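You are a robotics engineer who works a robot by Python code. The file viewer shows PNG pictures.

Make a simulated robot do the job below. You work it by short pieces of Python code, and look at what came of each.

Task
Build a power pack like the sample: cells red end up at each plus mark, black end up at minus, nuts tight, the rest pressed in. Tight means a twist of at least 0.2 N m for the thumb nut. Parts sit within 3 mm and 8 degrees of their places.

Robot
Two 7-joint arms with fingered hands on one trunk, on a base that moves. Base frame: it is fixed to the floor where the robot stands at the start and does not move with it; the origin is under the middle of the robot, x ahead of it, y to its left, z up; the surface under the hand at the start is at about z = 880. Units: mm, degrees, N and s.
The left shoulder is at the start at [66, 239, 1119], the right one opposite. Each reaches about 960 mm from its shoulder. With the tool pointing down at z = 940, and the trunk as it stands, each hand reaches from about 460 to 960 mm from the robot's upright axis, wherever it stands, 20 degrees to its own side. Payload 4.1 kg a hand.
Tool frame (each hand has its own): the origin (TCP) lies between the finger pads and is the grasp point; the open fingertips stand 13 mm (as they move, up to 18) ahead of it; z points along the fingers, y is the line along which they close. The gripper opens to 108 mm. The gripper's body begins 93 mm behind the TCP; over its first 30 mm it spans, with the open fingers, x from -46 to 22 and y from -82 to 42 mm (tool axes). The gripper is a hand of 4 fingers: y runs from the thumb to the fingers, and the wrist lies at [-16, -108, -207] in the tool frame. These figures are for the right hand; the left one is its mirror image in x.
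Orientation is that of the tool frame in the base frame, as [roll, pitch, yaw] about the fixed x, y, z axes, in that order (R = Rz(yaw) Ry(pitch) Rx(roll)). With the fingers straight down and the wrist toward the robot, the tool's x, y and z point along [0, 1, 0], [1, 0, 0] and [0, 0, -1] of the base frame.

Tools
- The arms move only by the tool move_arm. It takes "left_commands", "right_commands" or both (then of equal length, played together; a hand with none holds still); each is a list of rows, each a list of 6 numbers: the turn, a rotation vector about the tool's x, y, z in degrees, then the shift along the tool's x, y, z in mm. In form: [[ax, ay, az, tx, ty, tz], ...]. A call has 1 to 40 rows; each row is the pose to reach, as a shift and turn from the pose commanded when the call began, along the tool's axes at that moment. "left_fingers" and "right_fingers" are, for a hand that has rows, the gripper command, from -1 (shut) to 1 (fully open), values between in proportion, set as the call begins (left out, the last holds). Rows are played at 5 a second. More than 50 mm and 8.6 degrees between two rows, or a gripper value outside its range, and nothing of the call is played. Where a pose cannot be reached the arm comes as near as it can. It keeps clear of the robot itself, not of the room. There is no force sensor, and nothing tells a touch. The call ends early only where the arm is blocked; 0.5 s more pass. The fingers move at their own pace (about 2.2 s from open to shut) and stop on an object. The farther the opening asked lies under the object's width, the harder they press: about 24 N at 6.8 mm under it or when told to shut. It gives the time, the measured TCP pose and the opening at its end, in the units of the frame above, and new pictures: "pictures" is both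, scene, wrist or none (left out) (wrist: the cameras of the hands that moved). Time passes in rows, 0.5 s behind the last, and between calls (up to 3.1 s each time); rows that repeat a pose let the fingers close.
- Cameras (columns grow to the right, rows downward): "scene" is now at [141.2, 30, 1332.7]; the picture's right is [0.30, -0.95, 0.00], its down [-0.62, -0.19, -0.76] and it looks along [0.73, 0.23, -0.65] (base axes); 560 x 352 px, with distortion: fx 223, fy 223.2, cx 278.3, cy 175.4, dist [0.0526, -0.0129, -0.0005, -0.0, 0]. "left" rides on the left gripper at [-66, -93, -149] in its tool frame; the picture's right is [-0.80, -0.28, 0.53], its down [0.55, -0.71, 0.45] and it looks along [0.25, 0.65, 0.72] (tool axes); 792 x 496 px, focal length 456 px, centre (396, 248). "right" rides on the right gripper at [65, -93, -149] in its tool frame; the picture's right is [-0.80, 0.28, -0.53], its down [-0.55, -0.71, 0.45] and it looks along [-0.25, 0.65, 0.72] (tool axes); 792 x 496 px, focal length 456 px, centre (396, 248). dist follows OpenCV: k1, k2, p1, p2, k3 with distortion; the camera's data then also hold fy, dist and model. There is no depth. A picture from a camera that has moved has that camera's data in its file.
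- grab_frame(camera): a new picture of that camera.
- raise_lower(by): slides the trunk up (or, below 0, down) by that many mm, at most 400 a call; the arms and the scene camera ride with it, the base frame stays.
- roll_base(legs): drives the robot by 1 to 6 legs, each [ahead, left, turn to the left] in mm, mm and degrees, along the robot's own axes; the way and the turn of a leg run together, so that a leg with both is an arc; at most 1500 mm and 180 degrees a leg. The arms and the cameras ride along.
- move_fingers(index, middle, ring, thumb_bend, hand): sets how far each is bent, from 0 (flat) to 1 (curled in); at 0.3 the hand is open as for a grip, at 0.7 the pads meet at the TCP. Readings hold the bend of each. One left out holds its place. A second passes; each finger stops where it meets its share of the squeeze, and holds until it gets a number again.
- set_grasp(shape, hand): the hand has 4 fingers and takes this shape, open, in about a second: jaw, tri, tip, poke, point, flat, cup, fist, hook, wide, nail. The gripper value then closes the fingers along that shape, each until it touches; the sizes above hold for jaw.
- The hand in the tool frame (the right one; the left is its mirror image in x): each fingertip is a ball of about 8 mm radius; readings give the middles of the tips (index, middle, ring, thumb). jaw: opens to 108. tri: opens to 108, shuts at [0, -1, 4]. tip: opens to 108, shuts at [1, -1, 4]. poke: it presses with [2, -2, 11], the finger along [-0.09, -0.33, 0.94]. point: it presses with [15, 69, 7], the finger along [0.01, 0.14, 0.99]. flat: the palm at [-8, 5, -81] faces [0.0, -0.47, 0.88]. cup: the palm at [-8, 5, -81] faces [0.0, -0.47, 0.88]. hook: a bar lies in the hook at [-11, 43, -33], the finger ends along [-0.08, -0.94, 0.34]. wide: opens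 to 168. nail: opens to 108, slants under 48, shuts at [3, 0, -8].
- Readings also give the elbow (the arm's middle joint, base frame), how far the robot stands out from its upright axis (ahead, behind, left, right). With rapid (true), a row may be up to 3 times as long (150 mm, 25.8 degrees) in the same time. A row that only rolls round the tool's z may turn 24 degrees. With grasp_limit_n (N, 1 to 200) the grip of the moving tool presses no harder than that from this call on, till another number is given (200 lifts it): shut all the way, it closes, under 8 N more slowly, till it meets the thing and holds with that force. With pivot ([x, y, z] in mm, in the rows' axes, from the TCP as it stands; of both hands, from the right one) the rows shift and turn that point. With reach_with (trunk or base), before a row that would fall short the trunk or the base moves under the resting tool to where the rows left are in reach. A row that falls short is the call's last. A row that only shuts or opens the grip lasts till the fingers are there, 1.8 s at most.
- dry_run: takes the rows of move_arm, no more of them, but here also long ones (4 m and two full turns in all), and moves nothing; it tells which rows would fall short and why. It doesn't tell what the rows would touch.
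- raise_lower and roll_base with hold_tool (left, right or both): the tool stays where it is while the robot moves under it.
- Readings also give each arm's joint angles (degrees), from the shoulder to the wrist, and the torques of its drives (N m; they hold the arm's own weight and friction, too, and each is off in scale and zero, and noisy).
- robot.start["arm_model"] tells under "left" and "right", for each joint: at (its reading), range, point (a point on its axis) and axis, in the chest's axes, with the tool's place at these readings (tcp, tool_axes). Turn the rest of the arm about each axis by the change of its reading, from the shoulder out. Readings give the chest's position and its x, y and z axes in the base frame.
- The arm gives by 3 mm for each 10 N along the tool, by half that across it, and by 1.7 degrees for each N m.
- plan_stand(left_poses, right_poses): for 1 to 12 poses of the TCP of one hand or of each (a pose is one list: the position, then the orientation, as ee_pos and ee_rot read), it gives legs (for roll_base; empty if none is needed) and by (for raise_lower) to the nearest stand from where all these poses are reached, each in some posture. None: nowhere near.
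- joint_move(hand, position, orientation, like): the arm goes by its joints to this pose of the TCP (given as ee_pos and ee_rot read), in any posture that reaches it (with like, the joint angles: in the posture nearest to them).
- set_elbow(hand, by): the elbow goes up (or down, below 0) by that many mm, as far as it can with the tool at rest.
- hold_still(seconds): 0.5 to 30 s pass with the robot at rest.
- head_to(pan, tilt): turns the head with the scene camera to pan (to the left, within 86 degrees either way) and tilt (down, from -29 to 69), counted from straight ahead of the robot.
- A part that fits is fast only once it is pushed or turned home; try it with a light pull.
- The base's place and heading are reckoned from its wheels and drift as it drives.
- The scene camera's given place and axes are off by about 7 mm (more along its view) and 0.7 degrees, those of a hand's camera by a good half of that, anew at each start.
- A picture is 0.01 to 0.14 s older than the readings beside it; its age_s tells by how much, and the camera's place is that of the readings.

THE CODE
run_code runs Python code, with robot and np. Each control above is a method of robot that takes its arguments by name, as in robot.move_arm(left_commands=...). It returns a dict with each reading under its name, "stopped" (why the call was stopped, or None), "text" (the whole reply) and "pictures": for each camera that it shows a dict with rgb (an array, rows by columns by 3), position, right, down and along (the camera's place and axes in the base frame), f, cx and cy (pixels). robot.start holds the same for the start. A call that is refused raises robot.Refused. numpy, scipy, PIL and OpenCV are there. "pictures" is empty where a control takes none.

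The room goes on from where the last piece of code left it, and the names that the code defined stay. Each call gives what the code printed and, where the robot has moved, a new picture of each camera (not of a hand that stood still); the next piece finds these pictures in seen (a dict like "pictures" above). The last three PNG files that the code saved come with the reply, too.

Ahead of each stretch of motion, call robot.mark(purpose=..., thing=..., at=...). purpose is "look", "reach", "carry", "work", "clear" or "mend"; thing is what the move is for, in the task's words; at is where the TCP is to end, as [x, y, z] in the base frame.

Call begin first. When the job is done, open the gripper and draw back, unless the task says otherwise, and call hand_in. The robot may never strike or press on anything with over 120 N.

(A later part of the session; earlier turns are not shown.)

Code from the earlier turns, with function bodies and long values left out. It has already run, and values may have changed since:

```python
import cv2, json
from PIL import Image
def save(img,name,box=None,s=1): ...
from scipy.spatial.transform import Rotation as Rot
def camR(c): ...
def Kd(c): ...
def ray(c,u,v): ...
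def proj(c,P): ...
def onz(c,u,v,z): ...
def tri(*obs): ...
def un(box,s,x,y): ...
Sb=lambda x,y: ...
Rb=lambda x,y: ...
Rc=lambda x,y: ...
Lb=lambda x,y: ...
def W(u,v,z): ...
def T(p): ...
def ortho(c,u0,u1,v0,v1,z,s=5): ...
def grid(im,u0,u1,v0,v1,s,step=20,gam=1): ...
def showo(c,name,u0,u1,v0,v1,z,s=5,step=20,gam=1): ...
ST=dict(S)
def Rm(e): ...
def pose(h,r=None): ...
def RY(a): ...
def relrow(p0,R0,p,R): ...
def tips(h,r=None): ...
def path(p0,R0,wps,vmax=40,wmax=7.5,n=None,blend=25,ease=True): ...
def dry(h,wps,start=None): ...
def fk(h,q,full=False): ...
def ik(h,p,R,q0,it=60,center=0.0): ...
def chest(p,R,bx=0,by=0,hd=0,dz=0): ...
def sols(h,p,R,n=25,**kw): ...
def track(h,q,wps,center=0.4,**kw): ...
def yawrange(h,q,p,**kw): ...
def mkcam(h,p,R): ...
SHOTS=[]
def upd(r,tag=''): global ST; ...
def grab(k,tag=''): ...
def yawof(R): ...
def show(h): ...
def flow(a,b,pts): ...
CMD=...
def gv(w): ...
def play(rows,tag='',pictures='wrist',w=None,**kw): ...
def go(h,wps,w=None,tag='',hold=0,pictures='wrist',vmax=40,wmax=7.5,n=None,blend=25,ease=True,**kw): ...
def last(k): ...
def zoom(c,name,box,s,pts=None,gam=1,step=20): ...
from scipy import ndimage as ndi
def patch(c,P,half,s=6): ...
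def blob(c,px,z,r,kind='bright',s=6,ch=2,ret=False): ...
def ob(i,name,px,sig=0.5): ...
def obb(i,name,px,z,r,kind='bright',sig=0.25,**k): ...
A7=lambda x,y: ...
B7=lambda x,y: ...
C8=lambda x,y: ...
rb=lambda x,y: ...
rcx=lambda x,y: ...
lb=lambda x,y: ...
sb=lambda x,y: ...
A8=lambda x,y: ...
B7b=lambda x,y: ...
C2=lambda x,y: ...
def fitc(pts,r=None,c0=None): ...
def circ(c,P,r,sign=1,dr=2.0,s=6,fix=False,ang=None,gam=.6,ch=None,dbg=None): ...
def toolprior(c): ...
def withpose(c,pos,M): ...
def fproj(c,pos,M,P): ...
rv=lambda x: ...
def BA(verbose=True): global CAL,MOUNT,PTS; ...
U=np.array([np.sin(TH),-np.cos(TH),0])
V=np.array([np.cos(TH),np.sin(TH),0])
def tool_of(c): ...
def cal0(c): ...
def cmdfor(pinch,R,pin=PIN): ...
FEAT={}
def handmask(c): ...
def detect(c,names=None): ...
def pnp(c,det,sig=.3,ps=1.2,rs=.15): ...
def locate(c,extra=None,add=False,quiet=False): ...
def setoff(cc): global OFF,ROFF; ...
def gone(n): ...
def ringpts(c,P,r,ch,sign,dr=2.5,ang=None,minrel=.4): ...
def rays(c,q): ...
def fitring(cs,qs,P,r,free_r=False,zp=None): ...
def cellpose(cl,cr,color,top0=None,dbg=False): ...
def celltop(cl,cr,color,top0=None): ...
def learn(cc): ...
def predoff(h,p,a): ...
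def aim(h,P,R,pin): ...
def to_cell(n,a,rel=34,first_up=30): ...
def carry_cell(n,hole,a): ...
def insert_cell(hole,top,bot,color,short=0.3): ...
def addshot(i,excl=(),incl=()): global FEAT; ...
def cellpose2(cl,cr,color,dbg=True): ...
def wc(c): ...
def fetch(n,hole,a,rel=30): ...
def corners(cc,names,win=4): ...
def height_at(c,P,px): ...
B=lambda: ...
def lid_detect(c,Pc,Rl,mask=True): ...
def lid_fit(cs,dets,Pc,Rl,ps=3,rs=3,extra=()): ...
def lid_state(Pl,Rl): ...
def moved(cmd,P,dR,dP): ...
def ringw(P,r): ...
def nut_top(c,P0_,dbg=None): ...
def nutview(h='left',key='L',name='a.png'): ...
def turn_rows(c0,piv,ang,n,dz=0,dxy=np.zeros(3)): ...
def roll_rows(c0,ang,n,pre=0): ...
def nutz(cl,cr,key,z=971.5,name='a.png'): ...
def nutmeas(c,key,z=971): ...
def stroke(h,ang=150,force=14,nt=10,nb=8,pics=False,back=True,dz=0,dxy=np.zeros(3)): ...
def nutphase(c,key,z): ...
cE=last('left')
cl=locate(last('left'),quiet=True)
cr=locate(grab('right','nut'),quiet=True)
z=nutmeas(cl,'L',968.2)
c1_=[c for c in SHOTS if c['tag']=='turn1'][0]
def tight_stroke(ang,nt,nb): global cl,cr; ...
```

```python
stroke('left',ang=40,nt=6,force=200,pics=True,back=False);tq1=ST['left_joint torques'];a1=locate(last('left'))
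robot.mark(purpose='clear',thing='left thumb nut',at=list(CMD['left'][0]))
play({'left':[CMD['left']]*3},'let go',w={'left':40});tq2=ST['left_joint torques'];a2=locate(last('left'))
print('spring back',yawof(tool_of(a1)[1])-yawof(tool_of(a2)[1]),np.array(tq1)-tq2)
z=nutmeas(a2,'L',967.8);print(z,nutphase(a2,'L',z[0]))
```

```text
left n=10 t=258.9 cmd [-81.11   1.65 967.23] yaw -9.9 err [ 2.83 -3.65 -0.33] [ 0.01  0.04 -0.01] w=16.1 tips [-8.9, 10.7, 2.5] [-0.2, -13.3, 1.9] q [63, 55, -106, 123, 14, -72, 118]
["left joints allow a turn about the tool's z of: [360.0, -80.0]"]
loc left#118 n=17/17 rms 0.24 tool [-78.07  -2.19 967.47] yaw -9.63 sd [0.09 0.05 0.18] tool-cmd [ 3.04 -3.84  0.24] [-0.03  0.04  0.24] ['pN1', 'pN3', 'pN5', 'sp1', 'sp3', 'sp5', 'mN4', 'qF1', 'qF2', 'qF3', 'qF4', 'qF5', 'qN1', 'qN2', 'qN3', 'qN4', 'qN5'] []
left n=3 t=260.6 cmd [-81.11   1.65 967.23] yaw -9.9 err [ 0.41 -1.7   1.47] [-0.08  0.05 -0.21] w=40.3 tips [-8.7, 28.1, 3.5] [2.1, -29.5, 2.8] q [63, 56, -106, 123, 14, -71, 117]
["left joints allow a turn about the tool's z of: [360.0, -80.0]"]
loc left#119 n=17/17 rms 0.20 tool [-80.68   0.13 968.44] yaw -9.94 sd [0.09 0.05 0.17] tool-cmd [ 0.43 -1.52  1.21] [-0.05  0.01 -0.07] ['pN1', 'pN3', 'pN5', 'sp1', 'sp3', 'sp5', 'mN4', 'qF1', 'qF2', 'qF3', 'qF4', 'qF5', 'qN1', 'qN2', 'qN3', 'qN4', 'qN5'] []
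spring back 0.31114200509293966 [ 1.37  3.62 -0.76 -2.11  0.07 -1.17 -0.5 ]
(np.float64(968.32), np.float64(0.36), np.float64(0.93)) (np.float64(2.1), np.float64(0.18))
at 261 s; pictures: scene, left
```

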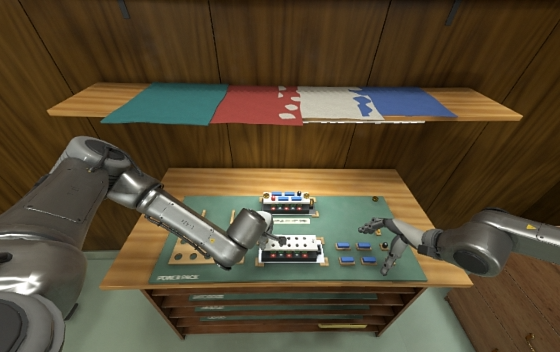

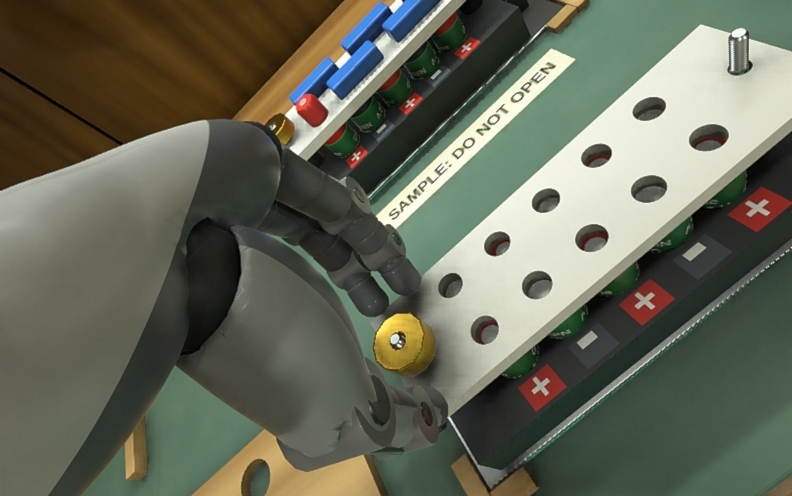

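```python
ts=[c for c in SHOTS if c['cam']=='left' and c['tag']=='turn'];print([c['id'] for c in ts])
ims=[]
for c in ts[-3:]:
    try: cc=locate(c)
    except Exception as e: print('no',c['id'])
    ims.append(zoom(c,None,(340,265,460,415),3.8,gam=.7))
Image.fromarray(np.hstack(ims)).save('a.png')
a,b=ts[-3],ts[-2]
ga=cv2.cvtColor(a['rgb'],cv2.COLOR_RGB2GRAY);p=cv2.goodFeaturesToTrack(ga,150,.02,10,mask=(1-ndi.binary_dilation(handmask(a),iterations=25)).astype(np.uint8))[:,0];q=flow(a,b,p)
ca=cal0(a);X=np.array([onz(ca,*x,895) for x in p]);tt=T(X);ok=(np.abs(tt[:,0])<420)&(tt[:,1]>-130)&(tt[:,1]<270)
print(ok.sum());Image.fromarray(np.hstack([a['rgb'],b['rgb']])).save('b.png')
```

```text
[109, 112, 115, 118]
loc left#112 n=12/12 rms 0.12 tool [-82.22  -0.14 967.64] yaw -75.13 sd [0.25 0.18 0.41] tool-cmd [-1.11 -1.79  0.41] [-0.07  0.28 -0.26] ['pN1', 'pN3', 'pN5', 'mN4', 'qF3', 'qF4', 'qF5', 'qN1', 'qN2', 'qN3', 'qN4', 'qN5'] []
loc left#115 n=12/12 rms 0.12 tool [-83.54   0.99 968.08] yaw -74.39 sd [0.25 0.18 0.41] tool-cmd [-2.43 -0.66  0.84] [0.15 0.29 0.48] ['pN1', 'pN3', 'pN5', 'mN4', 'qF3', 'qF4', 'qF5', 'qN1', 'qN2', 'qN3', 'qN4', 'qN5'] []
loc left#118 n=17/17 rms 0.24 tool [-78.07  -2.19 967.47] yaw -9.63 sd [0.09 0.05 0.18] tool-cmd [ 3.04 -3.84  0.24] [-0.03  0.04  0.24] ['pN1', 'pN3', 'pN5', 'sp1', 'sp3', 'sp5', 'mN4', 'qF1', 'qF2', 'qF3', 'qF4', 'qF5', 'qN1', 'qN2', 'qN3', 'qN4', 'qN5'] []
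137
at 261 s; pictures: a.png, b.png
```

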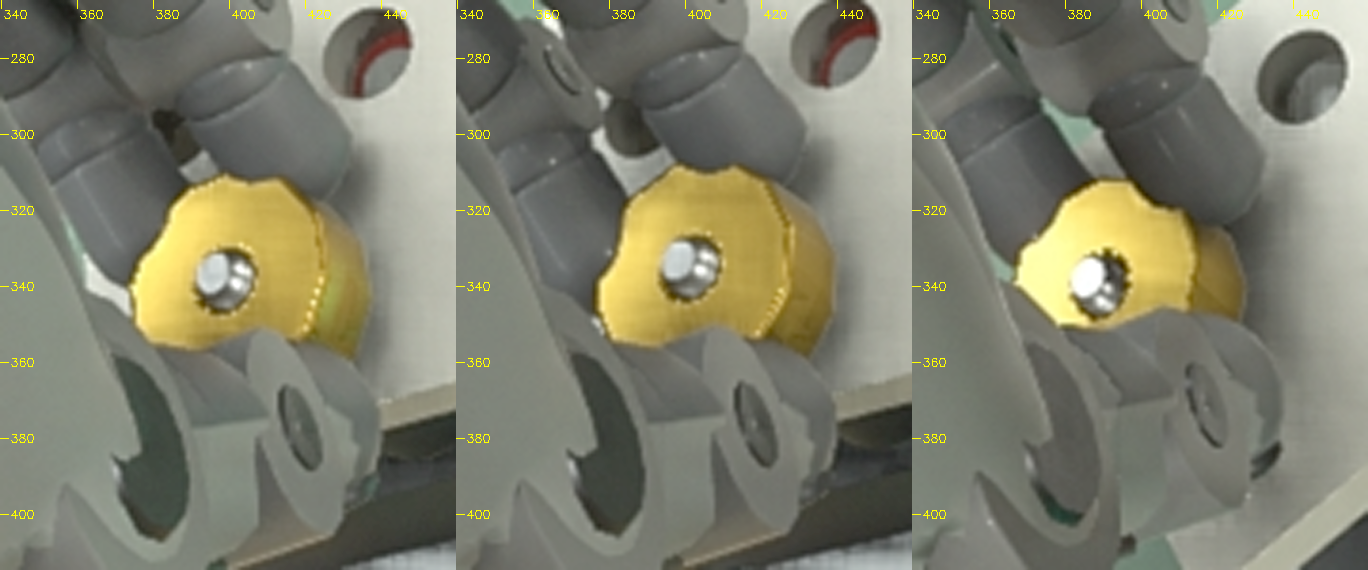

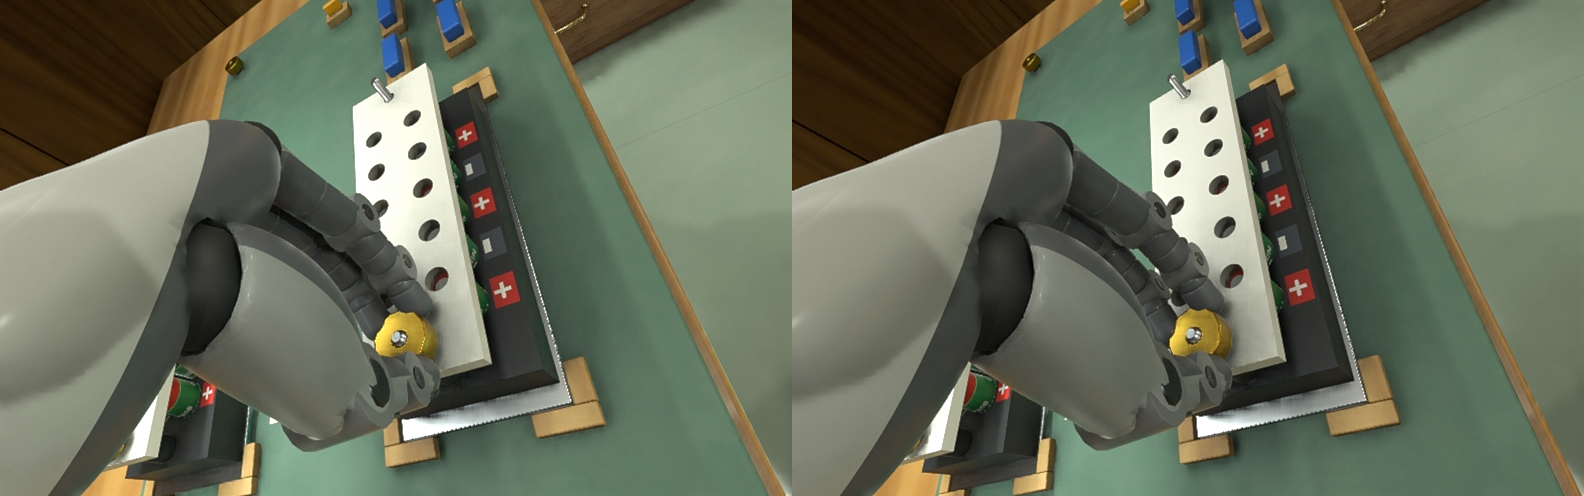

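```python
c112=CAL[112];c59=locate(SHOTS[59],quiet=True) if 59 not in CAL else CAL[59];c54=CAL[54]
zoom(c112,'a.png',(210,0,490,100),5,gam=.8,step=10)
zoom(c59,'b.png',(490,0,730,200),5,gam=.8,step=10)
zoom(cr,'c.png',(300,280,620,496),4,gam=.8,step=10)
```

```text
at 261 s; pictures: a.png, b.png, c.png
```

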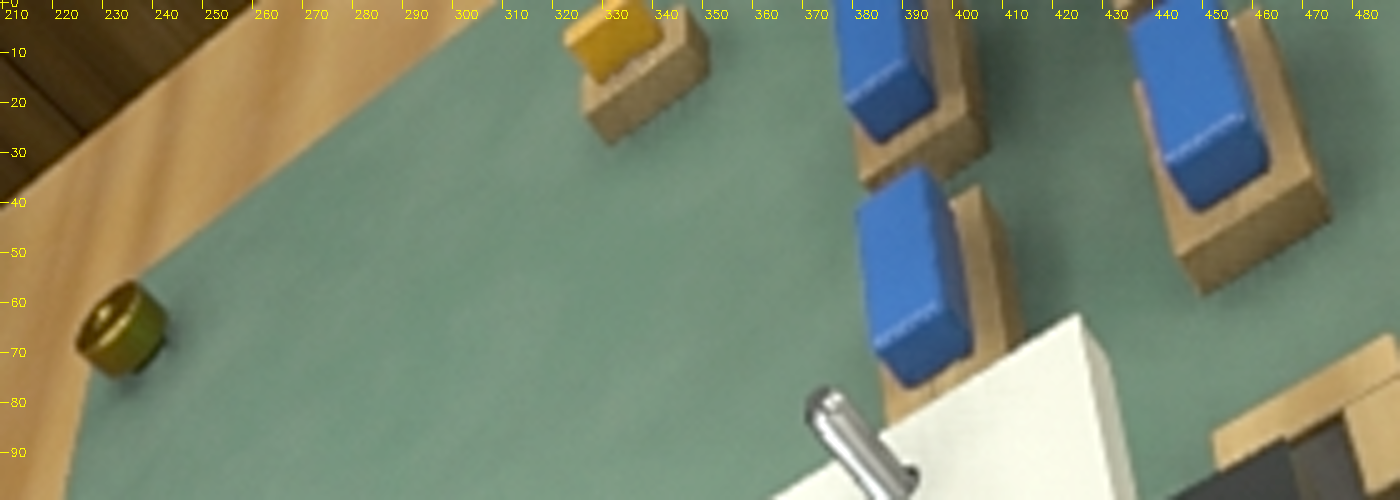

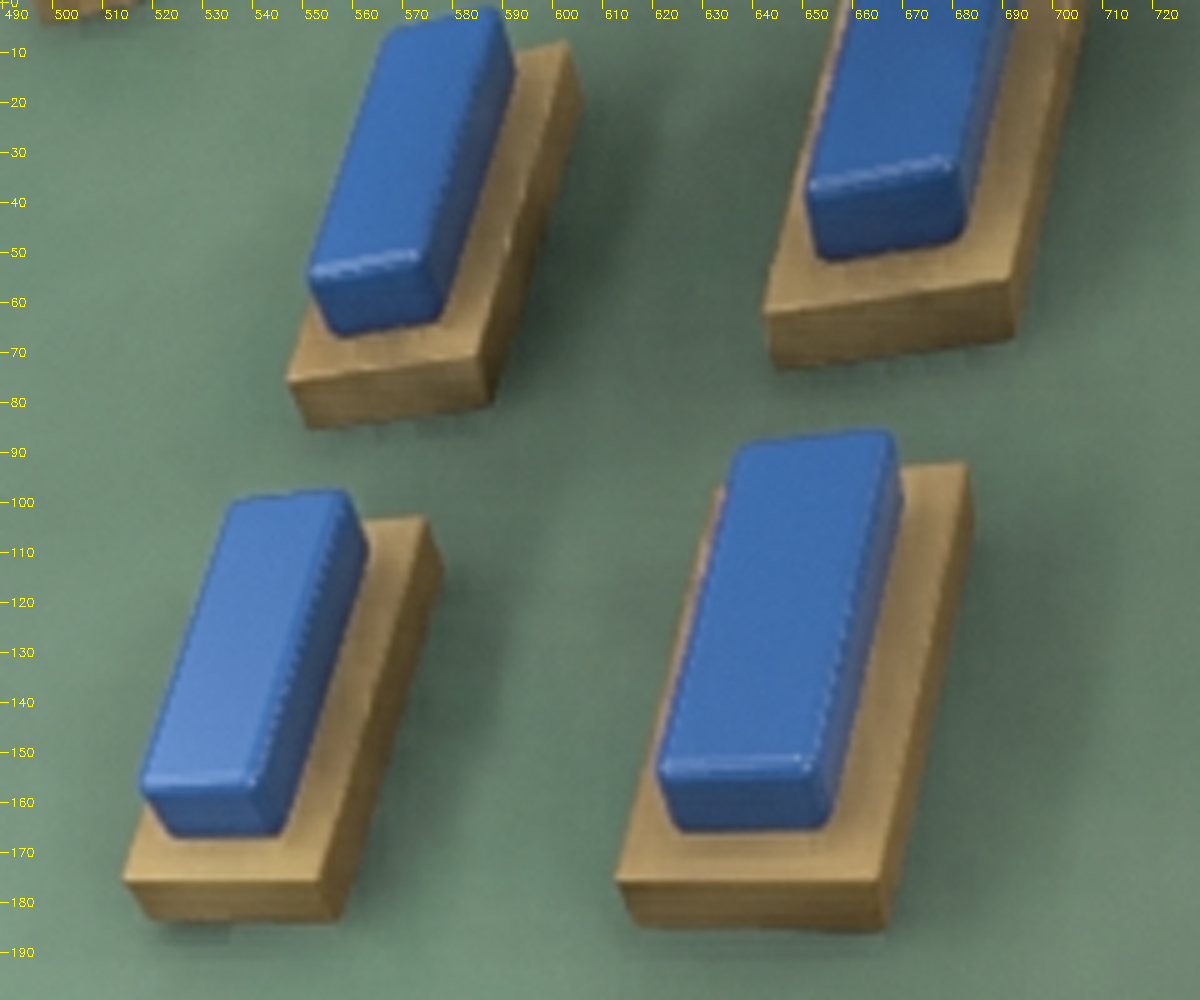

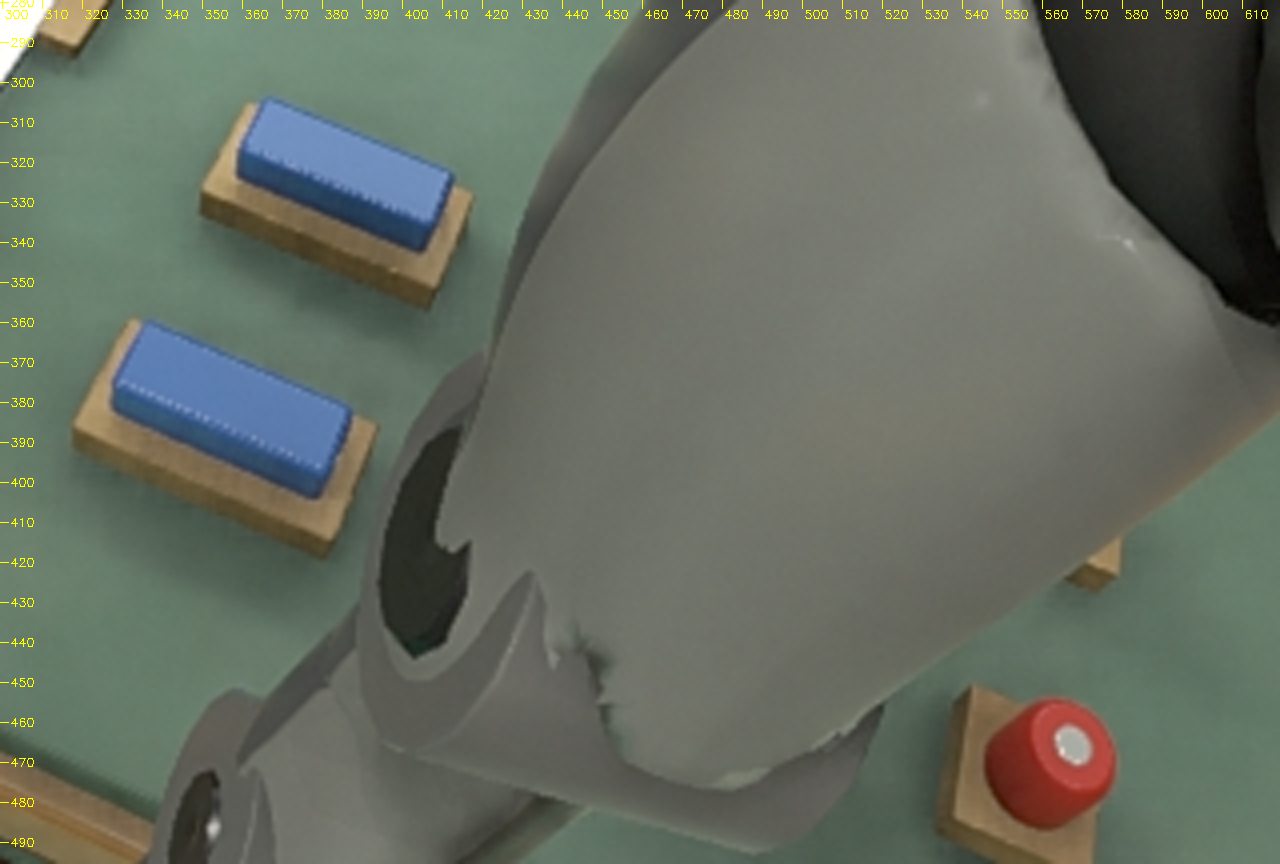

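```python
b59=lambda x,y:(c59,*un((490,0),5,x,y));cR=lambda x,y:(cr,*un((300,280),4,x,y));a112=lambda x,y:(c112,*un((210,0),5,x,y));s0=lambda x,y:(CAL[0],*un((330,130),10,x,y))
for n,o in dict(k1NL=(b59(318,879),cR(201,194)),k1NR=(b59(424,517),cR(430,287)),k3NL=(b59(879,879),cR(73,427)),k3NR=(b59(966,462),cR(327,541)),l1FL=(b59(142,782),cR(266,97)),l1FR=(b59(231,499),cR(456,173)),l3FL=(b59(659,766),cR(145,319)),l3FR=(b59(735,444),cR(354,407)),
   nutR=(a112(105,310),s0(697,147)),red=(cR(1073,745),s0(1008,703))).items():
    P,e=tri(*o);print(n,T(P),e)
print('nutR',T(onz(*a112(105,310),906.5)),T(onz(*s0(697,147),906.5)))
for n,xy,z in (('l1',(350,573),911),('l2',(618,574),911),('l3',(420,713),911),('l4',(707,716),911),('blk',(903,560),919),('red',(1008,703),919),('fuse',(782,430),911)): print(n,T(onz(*s0(*xy),z)))
NUTR=(onz(*a112(105,310),906.5)+onz(*s0(697,147),906.5))/2
for dz in (0,100,160):
  for a in (-20,0,20):
    print(dz,a,dry('right',[(CMD['right'][0]+[0,0,dz],CMD['right'][1]),(NUTR+[0,0,40+dz],RY(a)),(NUTR+[0,0,dz],RY(a))]).split('\n')[0][:150])
```

```text
k1NL [175.6    3.17 901.95] [0.37 0.37]
k1NR [224.8    2.88 903.51] [0.35 0.35]
k3NL [175.48 -51.92 902.63] [0.01 0.01]
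k3NR [225.27 -51.94 903.25] [0.41 0.41]
l1FL [180.29  21.27 914.99] [0. 0.]
l1FR [221.23  22.34 914.14] [0.05 0.05]
l3FL [180.11 -33.57 915.54] [0.1 0.1]
l3FR [220.89 -32.59 914.5 ] [0.12 0.12]
nutR [399.62 250.68 908.05] [0.18 0.18]
red [348.57 -41.39 924.59] [0.93 0.93]
nutR [404.14 253.52 906.5 ] [401.1 252.8 906.5]
l1 [202.42  20.34 911.  ]
l2 [278.29  20.99 911.  ]
l3 [204.11 -33.52 911.  ]
l4 [279.64 -33.51 911.  ]
blk [353.83  19.33 919.  ]
red [353.58 -35.2  919.  ]
fuse [354.    85.88 911.  ]
0 -20 right hand would fall short: row 2, 3 (row 2: joint 7 at its end (1 is at the shoulder); short by 87.0 mm and 7.0 degrees; no clear posture reaches th
0 0 right hand would fall short: row 2, 3 (row 2: joint 3, 5 at its end (1 is at the shoulder); short by 113.0 mm and 8.0 degrees; no clear posture reache
0 20 right hand would fall short: row 2, 3 (row 2: joint 3, 5 at its end (1 is at the shoulder); short by 104.0 mm and 7.0 degrees; no clear posture reache
100 -20 right hand would fall short: row 2, 3 (row 2: joint 7 at its end (1 is at the shoulder); short by 51.0 mm and 4.0 degrees; no clear posture reaches th
100 0 right hand would fall short: row 2, 3 (row 2: joint 3, 5 at its end (1 is at the shoulder); short by 115.0 mm and 9.0 degrees; no clear posture reache
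100 20 right hand would fall short: row 2, 3 (row 2: joint 3, 5 at its end (1 is at the shoulder); short by 80.0 mm and 6.0 degrees; no clear posture reaches
160 -20 right hand would fall short: row 2, 3 (row 2: joint 7 at its end (1 is at the shoulder); short by 36.0 mm and 3.0 degrees; no clear posture reaches th
160 0 right hand would fall short: row 2, 3 (row 2: joint 7 at its end (1 is at the shoulder); short by 156.0 mm and 10.0 degrees; no clear posture reaches 
160 20 right hand would fall short: row 2, 3 (row 2: joint 3, 5 at its end (1 is at the shoulder); short by 80.0 mm and 6.0 degrees; no clear posture reaches
at 261 s; pictures: scene
```

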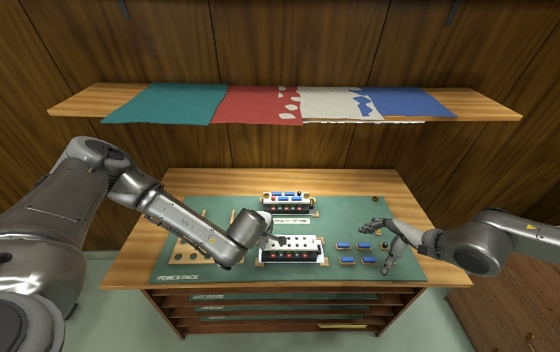

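```python
print(T(np.array([0,0,0.])),ST['stands out'],ST['right_joint angles'],ST['chest position'])
print(robot.plan_stand(right_poses=[[*NUTR,180,0,108],[*W(83,0,968),180,0,138],[*W(83,0,968),180,0,18],[*W(-54,-13,965),180,0,108],[*W(275,-40,912),180,0,108]])['text'])
RW=[(NUTR+[0,0,40],RY(0)),(NUTR,RY(0)),(W(83,0,1010),RY(20)),(W(83,0,968),RY(20)),(W(200,15,912),RY(0)),(W(-40,13,965),RY(0)),(W(275,-40,912),RY(0)),(W(40,-13,965),RY(0)),(W(350,-40,918),RY(0)),(W(-54,-13,968),RY(0)),(W(350,82,910),RY(0)),(W(104,0,930),RY(0))]
def yawrange(h,q,p,a0=20,**kw):
    res=[]
    for sg in (1,-1):
        qq=q.copy();a=a0
        while abs(a)<200:
            q2,e,m=ik(h,*chest(p,RY(a+sg*10),**kw),qq,it=20,center=0.4)
            if e>1 or m<4:break
            qq=q2;a+=sg*10
        res.append(a)
    return res
for kw in (dict(dz=280,hd=18,bx=70,by=20),dict(dz=280,hd=0,bx=120,by=0),dict(dz=150,hd=18,bx=0,by=0),dict(dz=150,hd=0,bx=80,by=0),dict(dz=150,hd=18,bx=50,by=0),dict(dz=280,hd=9,bx=110,by=0),dict(dz=80,hd=18,bx=0,by=0)):
    print(kw)
    for seed in ([100,40,-90,90,-115,60,-100],[58,28,-64,100,32,-80,70]):
        q,e,m=ik('right',*chest(*RW[3],**kw),seed,it=80,center=0.4)
        o=track('right',q,RW,**kw)
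        print('  R',o[1][0].round(),o[3][0].round(),[int(x[2]) if x[1]<2 else -1 for x in o],round(min(x[3] for x in o),2),yawrange('right',o[3][0],W(83,0,968),**kw))
```

```text
[ -71.97 -578.11    0.  ] [639.0, 289.0, 567.0, 608.0] [67.1, 67.3, -87.8, 106.8, -108.0, 19.8, -132.3] [5.7, 0.6, 1401.7]
legs: [[225.0, 75.0, 0.0]]
by: -100.0
{'dz': 280, 'hd': 18, 'bx': 70, 'by': 20}
  R [  47.   49.  -58.   35.  -86.   30. -172.] [  55.   58.  -78.  119. -149.   57. -112.] [-1, -1, -1, 15, 8, 7, 2, 5, 6, 4, 10, 6] 0.19 [90, -200]
  R [ 47.  52. -70.  61.  58. -28.  34.] [ 32.  53. -71. 127.  12. -66.  68.] [22, 58, 11, 17, 20, 22, 18, 16, 15, 16, 22, 22] 0.19 [200, -30]
{'dz': 280, 'hd': 0, 'bx': 120, 'by': 0}
  R [  60.   27.  -72.   26.  -85.   29. -172.] [  72.   34.  -92.  111. -147.   56. -107.] [-1, -1, 3, 16, 9, 10, 4, 6, 7, 7, 14, 9] 0.16 [120, -200]
  R [ 57.  29. -72.  53.  54. -33.  29.] [ 43.  32. -80. 120.  14. -71.  61.] [28, 51, 18, 23, 26, 23, 23, 22, 21, 19, 25, 29] 0.21 [200, -30]
{'dz': 150, 'hd': 18, 'bx': 0, 'by': 0}
  R [  62.   46.  -60.   20.  -81.   42. -172.] [  82.   63.  -90.  113. -126.   49. -116.] [-1, -1, -1, 31, 29, 29, 25, 24, 24, 23, 32, 28] 0.16 [40, -200]
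  R [ 60.  51. -65.  52.  73. -41.  18.] [ 53.  60. -69. 129.  35. -68.  67.] [21, 50, 12, 14, 17, 19, 12, 10, 10, 10, 18, 16] 0.2 [200, -70]
{'dz': 150, 'hd': 0, 'bx': 80, 'by': 0}
  R [  70.   32.  -72.   30.  -87.   40. -172.] [  92.   40.  -94.  112. -127.   50. -109.] [-1, -1, -1, 32, 28, 28, 24, 23, 24, 23, 33, 28] 0.2 [50, -200]
  R [ 69.  35. -75.  58.  66. -41.  27.] [ 65.  39. -80. 128.  33. -72.  70.] [22, 55, 13, 16, 17, 20, 12, 11, 11, 10, 20, 18] 0.23 [200, -60]
{'dz': 150, 'hd': 18, 'bx': 50, 'by': 0}
  R [  60.   59.  -71.   48.  -87.   36. -172.] [  80.   63.  -87.  122. -131.   56. -108.] [-1, -1, 5, 21, 22, 23, 16, 15, 15, 15, 24, 21] 0.2 [50, -200]
  R [ 56.  60. -69.  72.  62. -40.  35.] [ 52.  60. -72. 137.  30. -73.  74.] [13, 70, 4, 7, 9, 11, 5, 3, 3, 3, 11, 9] 0.26 [200, -60]
{'dz': 280, 'hd': 9, 'bx': 110, 'by': 0}
  R [  56.   42.  -76.   40.  -88.   26. -172.] [  64.   44.  -86.  117. -150.   60. -107.] [-1, -1, 13, 14, 7, 7, 1, 3, 4, 5, 11, 7] 0.18 [110, -200]
  R [ 50.  43. -70.  63.  49. -33.  38.] [ 38.  41. -77. 125.  12. -71.  65.] [24, 61, 14, 19, 22, 20, 19, 18, 17, 17, 22, 24] 0.24 [200, -30]
{'dz': 80, 'hd': 18, 'bx': 0, 'by': 0}
  R [  66.   53.  -63.   30.  -85.   46. -172.] [  87.   67.  -87.  114. -115.   52. -122.] [-1, -1, -1, 29, 29, 30, 22, 21, 22, 21, 26, 27] 0.22 [40, -200]
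  R [ 64.  56. -66.  59.  74. -46.  21.] [ 62.  64. -69. 133.  45. -70.  69.] [18, 57, 9, 11, 12, 13, 7, 5, 5, 5, 13, 11] 0.25 [200, -70]
at 261 s; pictures: scene
```

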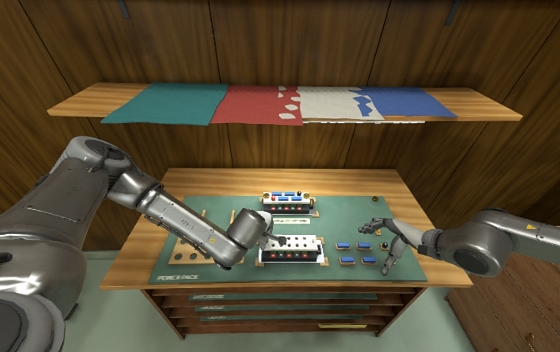

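```python
print('cabinet foot',T(onz(CAL[0],170,320,0)),T(onz(CAL[0],393,320,0)),'table edge',T(onz(CAL[0],290,237,890)))
cb=cal0([c for c in SHOTS if c['tag']=='turn1'][0])
for z in (200,300,400): print(z,[onz(cb,*p,z)[:2].round().tolist() for p in ((632,152),(634,238),(718,72),(770,61))])
KW=dict(dz=284,hd=0,bx=100,by=0)
for a in (-20,0,20,40):
    q,e,m=ik('right',*chest(NUTR-[0,0,2],RY(a),**KW),[57,29,-72,53,54,-33,29],it=80,center=.4);print(a,q.round(),round(e,1),round(m))
qL=np.array(ST['left_joint angles']);c_l,Rcl=MOUNT['left'];best=[]
for a in range(-75,16,15):
  for tv in range(0,61,10):
    for tu in range(-10,51,15):
      R=Rot.from_rotvec(-V*np.radians(tv)).as_matrix()@Rot.from_rotvec(U*np.radians(tu)).as_matrix()@RY(a)
      for px in ((600,230),(590,140),(520,120)):
       for D in (320,360):
        d=R@Rcl@np.array([(px[0]-396)/456,(px[1]-248)/456,1]);d/=np.linalg.norm(d)
        cp=W(10,0,958)-d*D;p=cp-R@c_l
        hp=T(p+np.array([[-9,35,12],[10,35,12],[3,-38,12],[16,-108,-207],[-65,-93,-149],[0,45,-90],[28,0,-40],[0,-80,-90]])@R.T)
        if hp[:,0].max()>-175 or hp[:,2].min()<935: continue
        el=np.degrees(np.arcsin(-d[2]));az=np.degrees(np.arctan2(-d@U,d@V))
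        if el>33: continue
        q,e,m=ik('left',*chest(p,R,**KW),qL,it=50,center=0.3)
        if e<1 and m>8: best.append((round(m),a,tv,tu,px,D,round(el),round(az),T(p).round().tolist(),q.round().tolist(),round(np.degrees(Rot.from_matrix(R@CMD['left'][1].T).magnitude()))))
best.sort(key=lambda b:b[-1]);print(len(best))
for b in best[:25]:print(b)
```

```text
cabinet foot [-577.28  -18.23    0.  ] [582.39 -25.94   0.  ] table edge [ -16.62 -132.35  890.  ]
200 [[87.0, -288.0], [241.0, -135.0], [-156.0, -288.0], [-214.0, -223.0]]
300 [[133.0, -224.0], [270.0, -89.0], [-84.0, -225.0], [-136.0, -167.0]]
400 [[178.0, -161.0], [298.0, -42.0], [-12.0, -161.0], [-58.0, -110.0]]
-20 [ 56.  21. -66.  43.  37. -40.  51.] 0.0 41
0 [ 58.  23. -68.  41.  61. -33.  17.] 0.0 39
20 [ 66.  10. -47.   4.  92. -43. -52.] 44.3 2
40 [ 59.  20. -48.  32.  90. -53. -57.] 58.4 30
10
(12, -30, 20, 5, (590, 140), 360, 31, -54, [-203.0, -56.0, 1009.0], [4.0, 89.0, -71.0, 132.0, -52.0, -34.0, 131.0], 28)
(27, -30, 30, -10, (590, 140), 360, 28, -70, [-214.0, -23.0, 980.0], [-13.0, 79.0, -41.0, 117.0, -27.0, 2.0, 114.0], 39)
(24, -45, 20, 5, (590, 140), 360, 29, -65, [-209.0, -8.0, 1011.0], [-10.0, 84.0, -40.0, 120.0, -61.0, -6.0, 131.0], 40)
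(19, -45, 20, 20, (590, 140), 360, 22, -54, [-207.0, -40.0, 1005.0], [13.0, 88.0, -82.0, 125.0, -76.0, -42.0, 136.0], 42)
(12, -45, 30, 20, (590, 140), 360, 14, -56, [-212.0, -40.0, 967.0], [17.0, 83.0, -90.0, 113.0, -92.0, -49.0, 160.0], 46)
(41, -45, 30, -10, (590, 140), 360, 24, -80, [-214.0, 25.0, 970.0], [-6.0, 72.0, -38.0, 103.0, -31.0, 21.0, 107.0], 49)
(29, -60, 30, 35, (590, 140), 360, 9, -56, [-213.0, -29.0, 982.0], [19.0, 81.0, -93.0, 112.0, -97.0, -59.0, 143.0], 60)
(35, -60, 30, 50, (590, 140), 360, 1, -48, [-207.0, -62.0, 972.0], [7.0, 71.0, -88.0, 109.0, -99.0, -74.0, 126.0], 66)
(18, -75, 40, 35, (590, 140), 360, 4, -66, [-215.0, 8.0, 976.0], [32.0, 79.0, -103.0, 101.0, -108.0, -64.0, 154.0], 72)
(39, -75, 40, 50, (590, 140), 360, -2, -56, [-213.0, -33.0, 973.0], [15.0, 73.0, -92.0, 103.0, -105.0, -73.0, 133.0], 75)
at 261 s; pictures: none, as the robot has not moved
```

```python
RwL=Rot.from_rotvec(-V*np.radians(20)).as_matrix()@Rot.from_rotvec(U*np.radians(18)).as_matrix()@RY(-40)
d=RwL@Rcl@np.array([(590-396)/456,(150-248)/456,1]);d/=np.linalg.norm(d)
pwL=W(10,0,958)-d*375-RwL@c_l;print(T(pwL),T(pwL+RwL@c_l),np.degrees(np.arcsin(-d[2])),np.degrees(np.arctan2(-d@U,d@V)),ik('left',*chest(pwL,RwL,**KW),qL,it=50,center=.3))
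p0,R0=CMD['left'];wps=[(p0+[0,0,48],R0),(pwL-[100,0,0],RwL)];rows=path(p0,R0,wps,vmax=36,blend=25)
t=dry('left',rows);print(t.split('\n')[0])
if 'every row' in t:
    robot.mark(purpose='clear',thing='left thumb nut',at=list(pwL-[100,0,0]))
    play({'left':rows},'left wait')
```

```text
[-212.6   -60.14 1013.8 ] [-258.32 -213.51 1109.79] 23.877481059851107 -51.48911097188135 (array([  9.16,  89.28, -81.62, 129.29, -72.94, -44.78, 136.3 ]), np.float64(2.692189046122123e-13), np.float64(14.706956096438631))
every row is in reach
left n=10 t=263.8 cmd [-243.63 -155.2  1013.8 ] yaw -35.7 err [-0.  -1.1  0.4] [-0.09  0.1   0.12] w=40.3 tips [-8.7, 28.1, 3.5] [2.1, -29.5, 2.8] q [35, 89, -114, 130, -74, -55, 140]
["left joints allow a turn about the tool's z of: [90.0, -50.0]"]
at 264 s; pictures: scene, left
```

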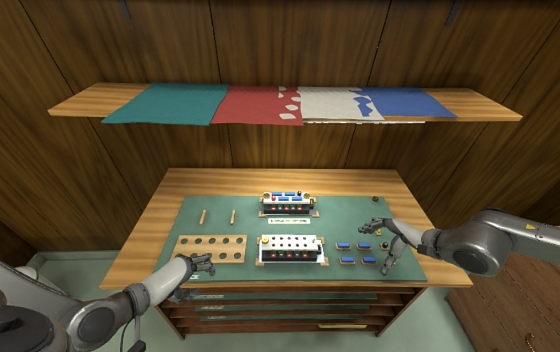

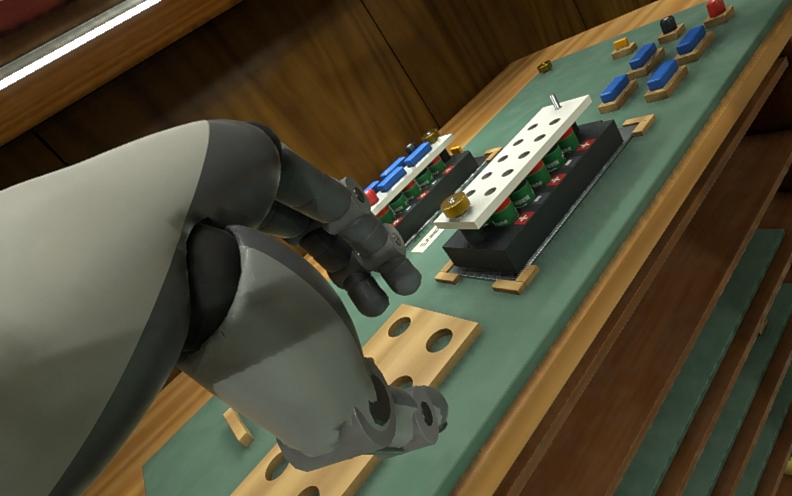

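```python
cLb=locate(last('left'));cRb=locate(grab('right','before drive'))
robot.mark(purpose='reach',thing='right thumb nut',at=list(NUTR+[0,0,60]))
b0=np.array(ST['robot x, y, heading']);pL0=pose('left')[0];pR0=pose('right')[0]
r=upd(robot.roll_base(legs=[[100,0,0]]),'drove');print(r['text'])
b1=np.array(ST['robot x, y, heading'])
cL=grab('left','drove');cRr=grab('right','drove')
Image.fromarray(np.hstack([zoom(cal0(c),None,bx,2,proj(cal0(c),[PTS[n] for n in FEAT])) for c,bx in ((cL,(420,0,792,330)),(cRr,(0,60,400,390)))])).save('a.png')
```

```text
loc left#120 n=4/4 rms 0.13 tool [-242.91 -156.98 1014.75] yaw -35.46 sd [0.96 0.66 0.73] tool-cmd [ 0.72 -1.79  0.95] [-0.07  0.04  0.21] ['pN1', 'pN3', 'pN5', 'mN4'] []
loc right#121 n=17/17 rms 0.11 tool [ 221.33  -93.7  1064.78] yaw 4.71 sd [0.3  0.32 0.53] ['pN1', 'pN3', 'pN5', 'sp1', 'sp3', 'sp5', 'mN4', 'qF1', 'qF2', 'qF3', 'qF4', 'qF5', 'qN1', 'qN2', 'qN3', 'qN4', 'qN5'] []
t: 265.6
left_ee_pos: [447.7, 294.1, 1014.2]
left_ee_rot: [153.8, 4.2, 70.5]
left_gripper_width: 40.3
left_shape: tri
left_bend: [0.55, 0.55, 0.95, 0.55]
left_fingertips: [[-8.7, 28.1, 3.5], [9.9, 27.4, 4.3], [27.1, -8.9, -59.7], [2.1, -29.5, 2.8]]
left_joint angles: [35.4, 88.9, -113.6, 129.7, -73.9, -55.1, 140.3]
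left_joint torques: [7.31, 12.89, 3.22, 5.33, -0.69, -0.92, -0.06]
left_elbow: [260.0, 613.3, 1384.0]
right_ee_pos: [650.9, -128.2, 1064.4]
right_ee_rot: [177.5, -24.9, 113.8]
right_gripper_width: 107.7
right_shape: jaw
right_bend: [0.3, 0.3, 0.3, 0.3]
right_fingertips: [[9.0, 60.9, 3.7], [-9.9, 62.5, 4.6], [-28.0, 61.9, -0.2], [-7.1, -62.1, 2.4]]
right_joint angles: [67.1, 67.2, -88.0, 106.6, -107.8, 19.7, -132.5]
right_joint torques: [18.03, 9.53, 10.53, 2.4, 0.79, -0.82, 0.16]
right_elbow: [441.3, -528.0, 1394.0]
trunk travel left (down, up): [-907.0, 33.0]
robot x, y, heading: [100.0, 4.2, 0.0]
stands out: [639.0, 289.0, 694.0, 607.0]
chest position: [105.1, 0.5, 1400.6]
chest axes: [[1.0, 0.0004, -0.0029], [-0.0004, 1.0, -0.0005], [0.0029, 0.0005, 1.0]]
head pan, tilt: [17.3, 40.1]
at 266 s; pictures: scene, right, left, a.png
```

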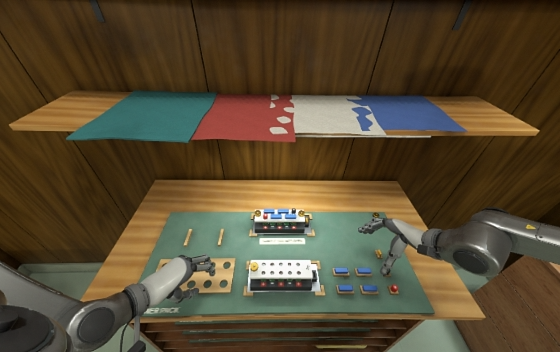

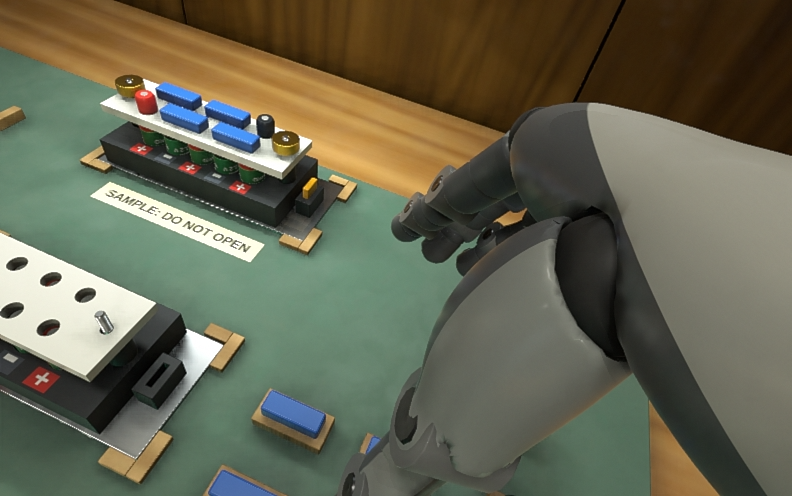

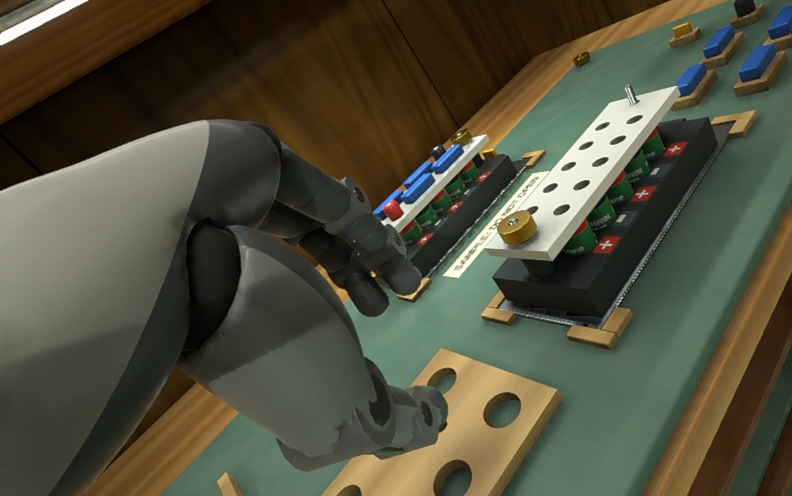

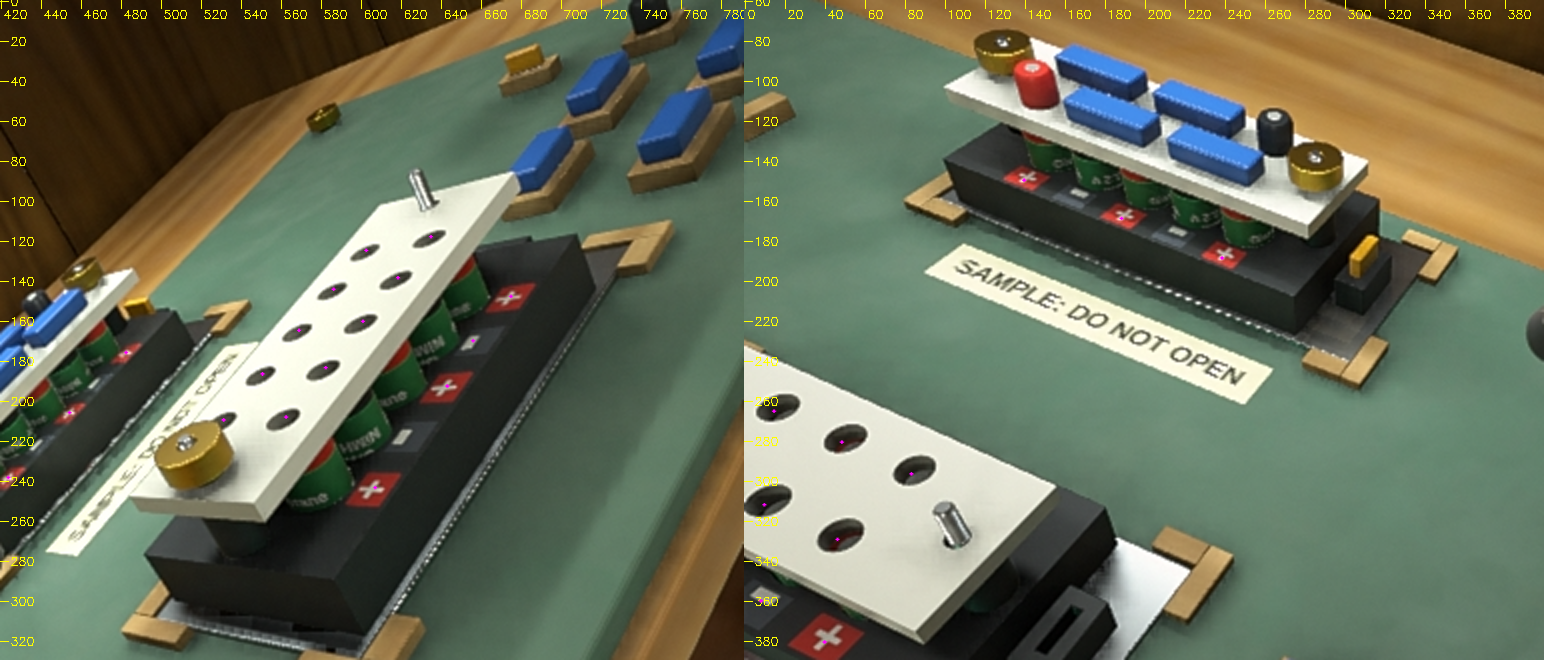

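```python
CMD['left']=(CMD['left'][0]+[99.4,0,0],CMD['left'][1])
CLW=locate(cL);c=locate(cRr,add=True)
P,e=tri((CLW,*un((420,0),2,322,113)),a112(105,310),s0(697,147));print(T(P),e,T(onz(CLW,*un((420,0),2,322,113),906.5)))
NUTR=W(402,253,906.5)
pj,Rj=NUTR+[0,0,85],RY(-10)
qj,e,m=ik('right',*chest(pj,Rj,**KW),[57,29,-72,53,54,-33,29],it=80,center=.4);print(qj.round(),e,m)
q0=np.array(ST['right_joint angles'])
for s in np.linspace(0,1,9):
    p,R,pts,_=fk('right',q0+(qj-q0)*s,True);off=np.array([105,3,1399]);print(T(p+off),np.array([R[:,2]@U,R[:,2]@V]),round(yawof(R)),T(pts[3]+off).round(),T(pts[5]+off).round())
```

```text
loc left#123 n=10/10 rms 0.13 tool [-211.84  -63.91 1015.01] yaw -35.43 sd [0.37 0.37 0.45] ['pN1', 'pN3', 'pN5', 'sp1', 'sp3', 'sp5', 'mN4', 'qN1', 'qN2', 'qN3'] []
loc right#124 n=10/10 rms 0.14 tool [ 251.63    0.89 1064.43] yaw 4.76 sd [0.35 0.37 0.59] ['pN5', 'sp1', 'sp3', 'sp5', 'mN4', 'qF3', 'qF4', 'qF5', 'qN4', 'qN5'] []
[401.11 252.49 906.36] [1.38 1.29 0.3 ] [396.14 249.54 906.5 ]
[ 59.  32. -66.  61.  46. -47.  42.] 3.666816715819138e-13 54.95063327190289
[ 251.52   -0.04 1065.54] [-0.42  0.01] 5 [ 565. -322. 1393.] [ 363. -108. 1241.]
[ 199.92   63.07 1133.19] [-0.84  0.12] -17 [ 554. -301. 1376.] [ 351.  -68. 1254.]
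[ 197.63  142.4  1205.55] [-0.91  0.41] -26 [ 541. -280. 1359.] [ 346.  -28. 1267.]
[ 243.64  220.36 1254.63] [-0.6   0.73] -7 [ 527. -262. 1341.] [ 347.   12. 1276.]
[ 318.1   279.45 1260.72] [-0.04  0.92] 50 [ 510. -245. 1323.] [ 355.   49. 1279.]
[ 391.05  309.06 1220.58] [0.46 0.88] 60 [ 492. -229. 1306.] [ 368.   82. 1274.]
[ 435.67  308.69 1147.67] [0.66 0.63] 47 [ 472. -215. 1289.] [ 382.  110. 1259.]
[ 438.57  286.22 1064.38] [0.46 0.28] 20 [ 451. -203. 1273.] [ 393.  131. 1233.]
[402.  253.  991.5] [0. 0.] -10 [ 428. -192. 1257.] [ 399.  144. 1198.]
at 266 s; pictures: none, as the robot has not moved
```

```python
sd=[c for c in SHOTS if c['cam']=='scene' and c['tag']=='drove'][0]
for a,b in (((47,110),(10,129)),((523,117),(540,132))): P,e=tri((SHOTS[6],*a),(sd,*b));print('shelf corner',T(P),e)
P,e=tri((SHOTS[0],480,18),(SHOTS[6],425,122),(sd,430,137));print('lamp end',T(P),e)
for dz,bx in ((284,100),(150,100),(60,100)):
  for a in (-50,-30,-10):
    out=[]
    for sd_ in ([59,32,-66,61,-134,47,-138],[90,20,-100,50,-120,40,-120]):
        q,e,m=ik('right',*chest(NUTR,RY(a),dz=dz,bx=bx),sd_,it=120,center=.4);out.append((q.round().tolist(),round(e),round(m)))
    print(dz,bx,a,out)
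for tgt,Rt_ in ((W(300,60,1040),RY(0)),(W(330,140,1020),RY(-5)),(W(280,20,1060),RY(20))):
    qj,e,m=ik('right',*chest(tgt,Rt_,**KW),[57,29,-72,53,54,-33,29],it=80,center=.4);print(T(tgt),qj.round())
    pp=[]
    for s in np.linspace(0,1,11):
        p,R,pts,_=fk('right',q0+(qj-q0)*s,True);pp.append(T(p+off+np.array([[0,0,0],[9,65,12],[-7,-65,12],[65,-93,-149]])@R.T))
    pp=np.array(pp);print('  tcp',pp[:,0].round().astype(int).tolist(),'\n  extent',pp.reshape(-1,3).min(0),pp.reshape(-1,3).max(0))
```

```text
shelf corner [-712.39  209.79 1318.61] [3.83 3.83]
shelf corner [ 765.71  264.8  1261.58] [1.05 1.05]
lamp end [ 448.41  254.13 1255.72] [6.04 1.95 4.36]
284 100 -50 [([69.0, 9.0, -76.0, 2.0, -122.0, 41.0, -125.0], 4, 0), ([69.0, 9.0, -76.0, 2.0, -121.0, 41.0, -125.0], 4, 0)]
284 100 -30 [([68.0, 20.0, -92.0, 20.0, -102.0, 32.0, -140.0], 0, 18), ([68.0, 20.0, -92.0, 20.0, -102.0, 32.0, -140.0], 0, 18)]
284 100 -10 [([63.0, 22.0, -75.0, 17.0, -88.0, 28.0, -172.0], 49, 0), ([63.0, 22.0, -75.0, 17.0, -88.0, 28.0, -172.0], 49, 0)]
150 100 -50 [([83.0, 29.0, -97.0, 41.0, -110.0, 55.0, -106.0], 0, 39), ([83.0, 29.0, -97.0, 41.0, -110.0, 55.0, -106.0], 0, 39)]
150 100 -30 [([81.0, 35.0, -96.0, 46.0, -105.0, 43.0, -126.0], 0, 44), ([81.0, 35.0, -96.0, 46.0, -105.0, 43.0, -126.0], 0, 44)]
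150 100 -10 [([76.0, 38.0, -89.0, 44.0, -92.0, 36.0, -161.0], 0, 11), ([76.0, 38.0, -89.0, 44.0, -92.0, 36.0, -161.0], 0, 11)]
60 100 -50 [([89.0, 35.0, -96.0, 48.0, -107.0, 62.0, -107.0], 0, 46), ([89.0, 35.0, -96.0, 48.0, -107.0, 62.0, -107.0], 0, 46)]
60 100 -30 [([87.0, 40.0, -94.0, 52.0, -103.0, 50.0, -128.0], 0, 44), ([87.0, 40.0, -94.0, 52.0, -103.0, 50.0, -128.0], 0, 44)]
60 100 -10 [([82.0, 43.0, -87.0, 51.0, -92.0, 43.0, -159.0], 0, 13), ([82.0, 43.0, -87.0, 51.0, -92.0, 43.0, -159.0], 0, 13)]
[ 300.   60. 1040.] [ 48.  53. -68. 116.  31. -63.  63.]
  tcp [[252, 0, 1066], [188, 14, 1124], [159, 41, 1190], [165, 77, 1245], [197, 113, 1274], [241, 142, 1272], [283, 157, 1243], [313, 154, 1194], [324, 135, 1137], [319, 102, 1084], [300, 60, 1040]] 
  extent [ 131.07  -99.58 1028.  ] [ 379.92  190.23 1337.17]
[ 330.  140. 1020.] [ 51.  45. -67.  98.  34. -59.  59.]
  tcp [[252, 0, 1066], [193, 26, 1123], [168, 64, 1186], [178, 110, 1240], [214, 155, 1269], [263, 191, 1267], [311, 212, 1237], [345, 214, 1186], [359, 201, 1127], [353, 174, 1069], [330, 140, 1020]] 
  extent [ 138.3   -99.58 1008.  ] [ 412.25  253.79 1331.55]
[ 280.   20. 1060.] [ 48.  59. -68. 124.  41. -54.  45.]
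  tcp [[252, 0, 1066], [189, 7, 1125], [160, 29, 1190], [164, 61, 1245], [192, 94, 1277], [232, 122, 1278], [271, 135, 1251], [299, 131, 1204], [309, 108, 1150], [301, 70, 1099], [280, 20, 1060]] 
  extent [ 132.7   -99.58 1048.  ] [ 371.62  158.22 1339.82]
at 266 s; pictures: none, as the robot has not moved
```

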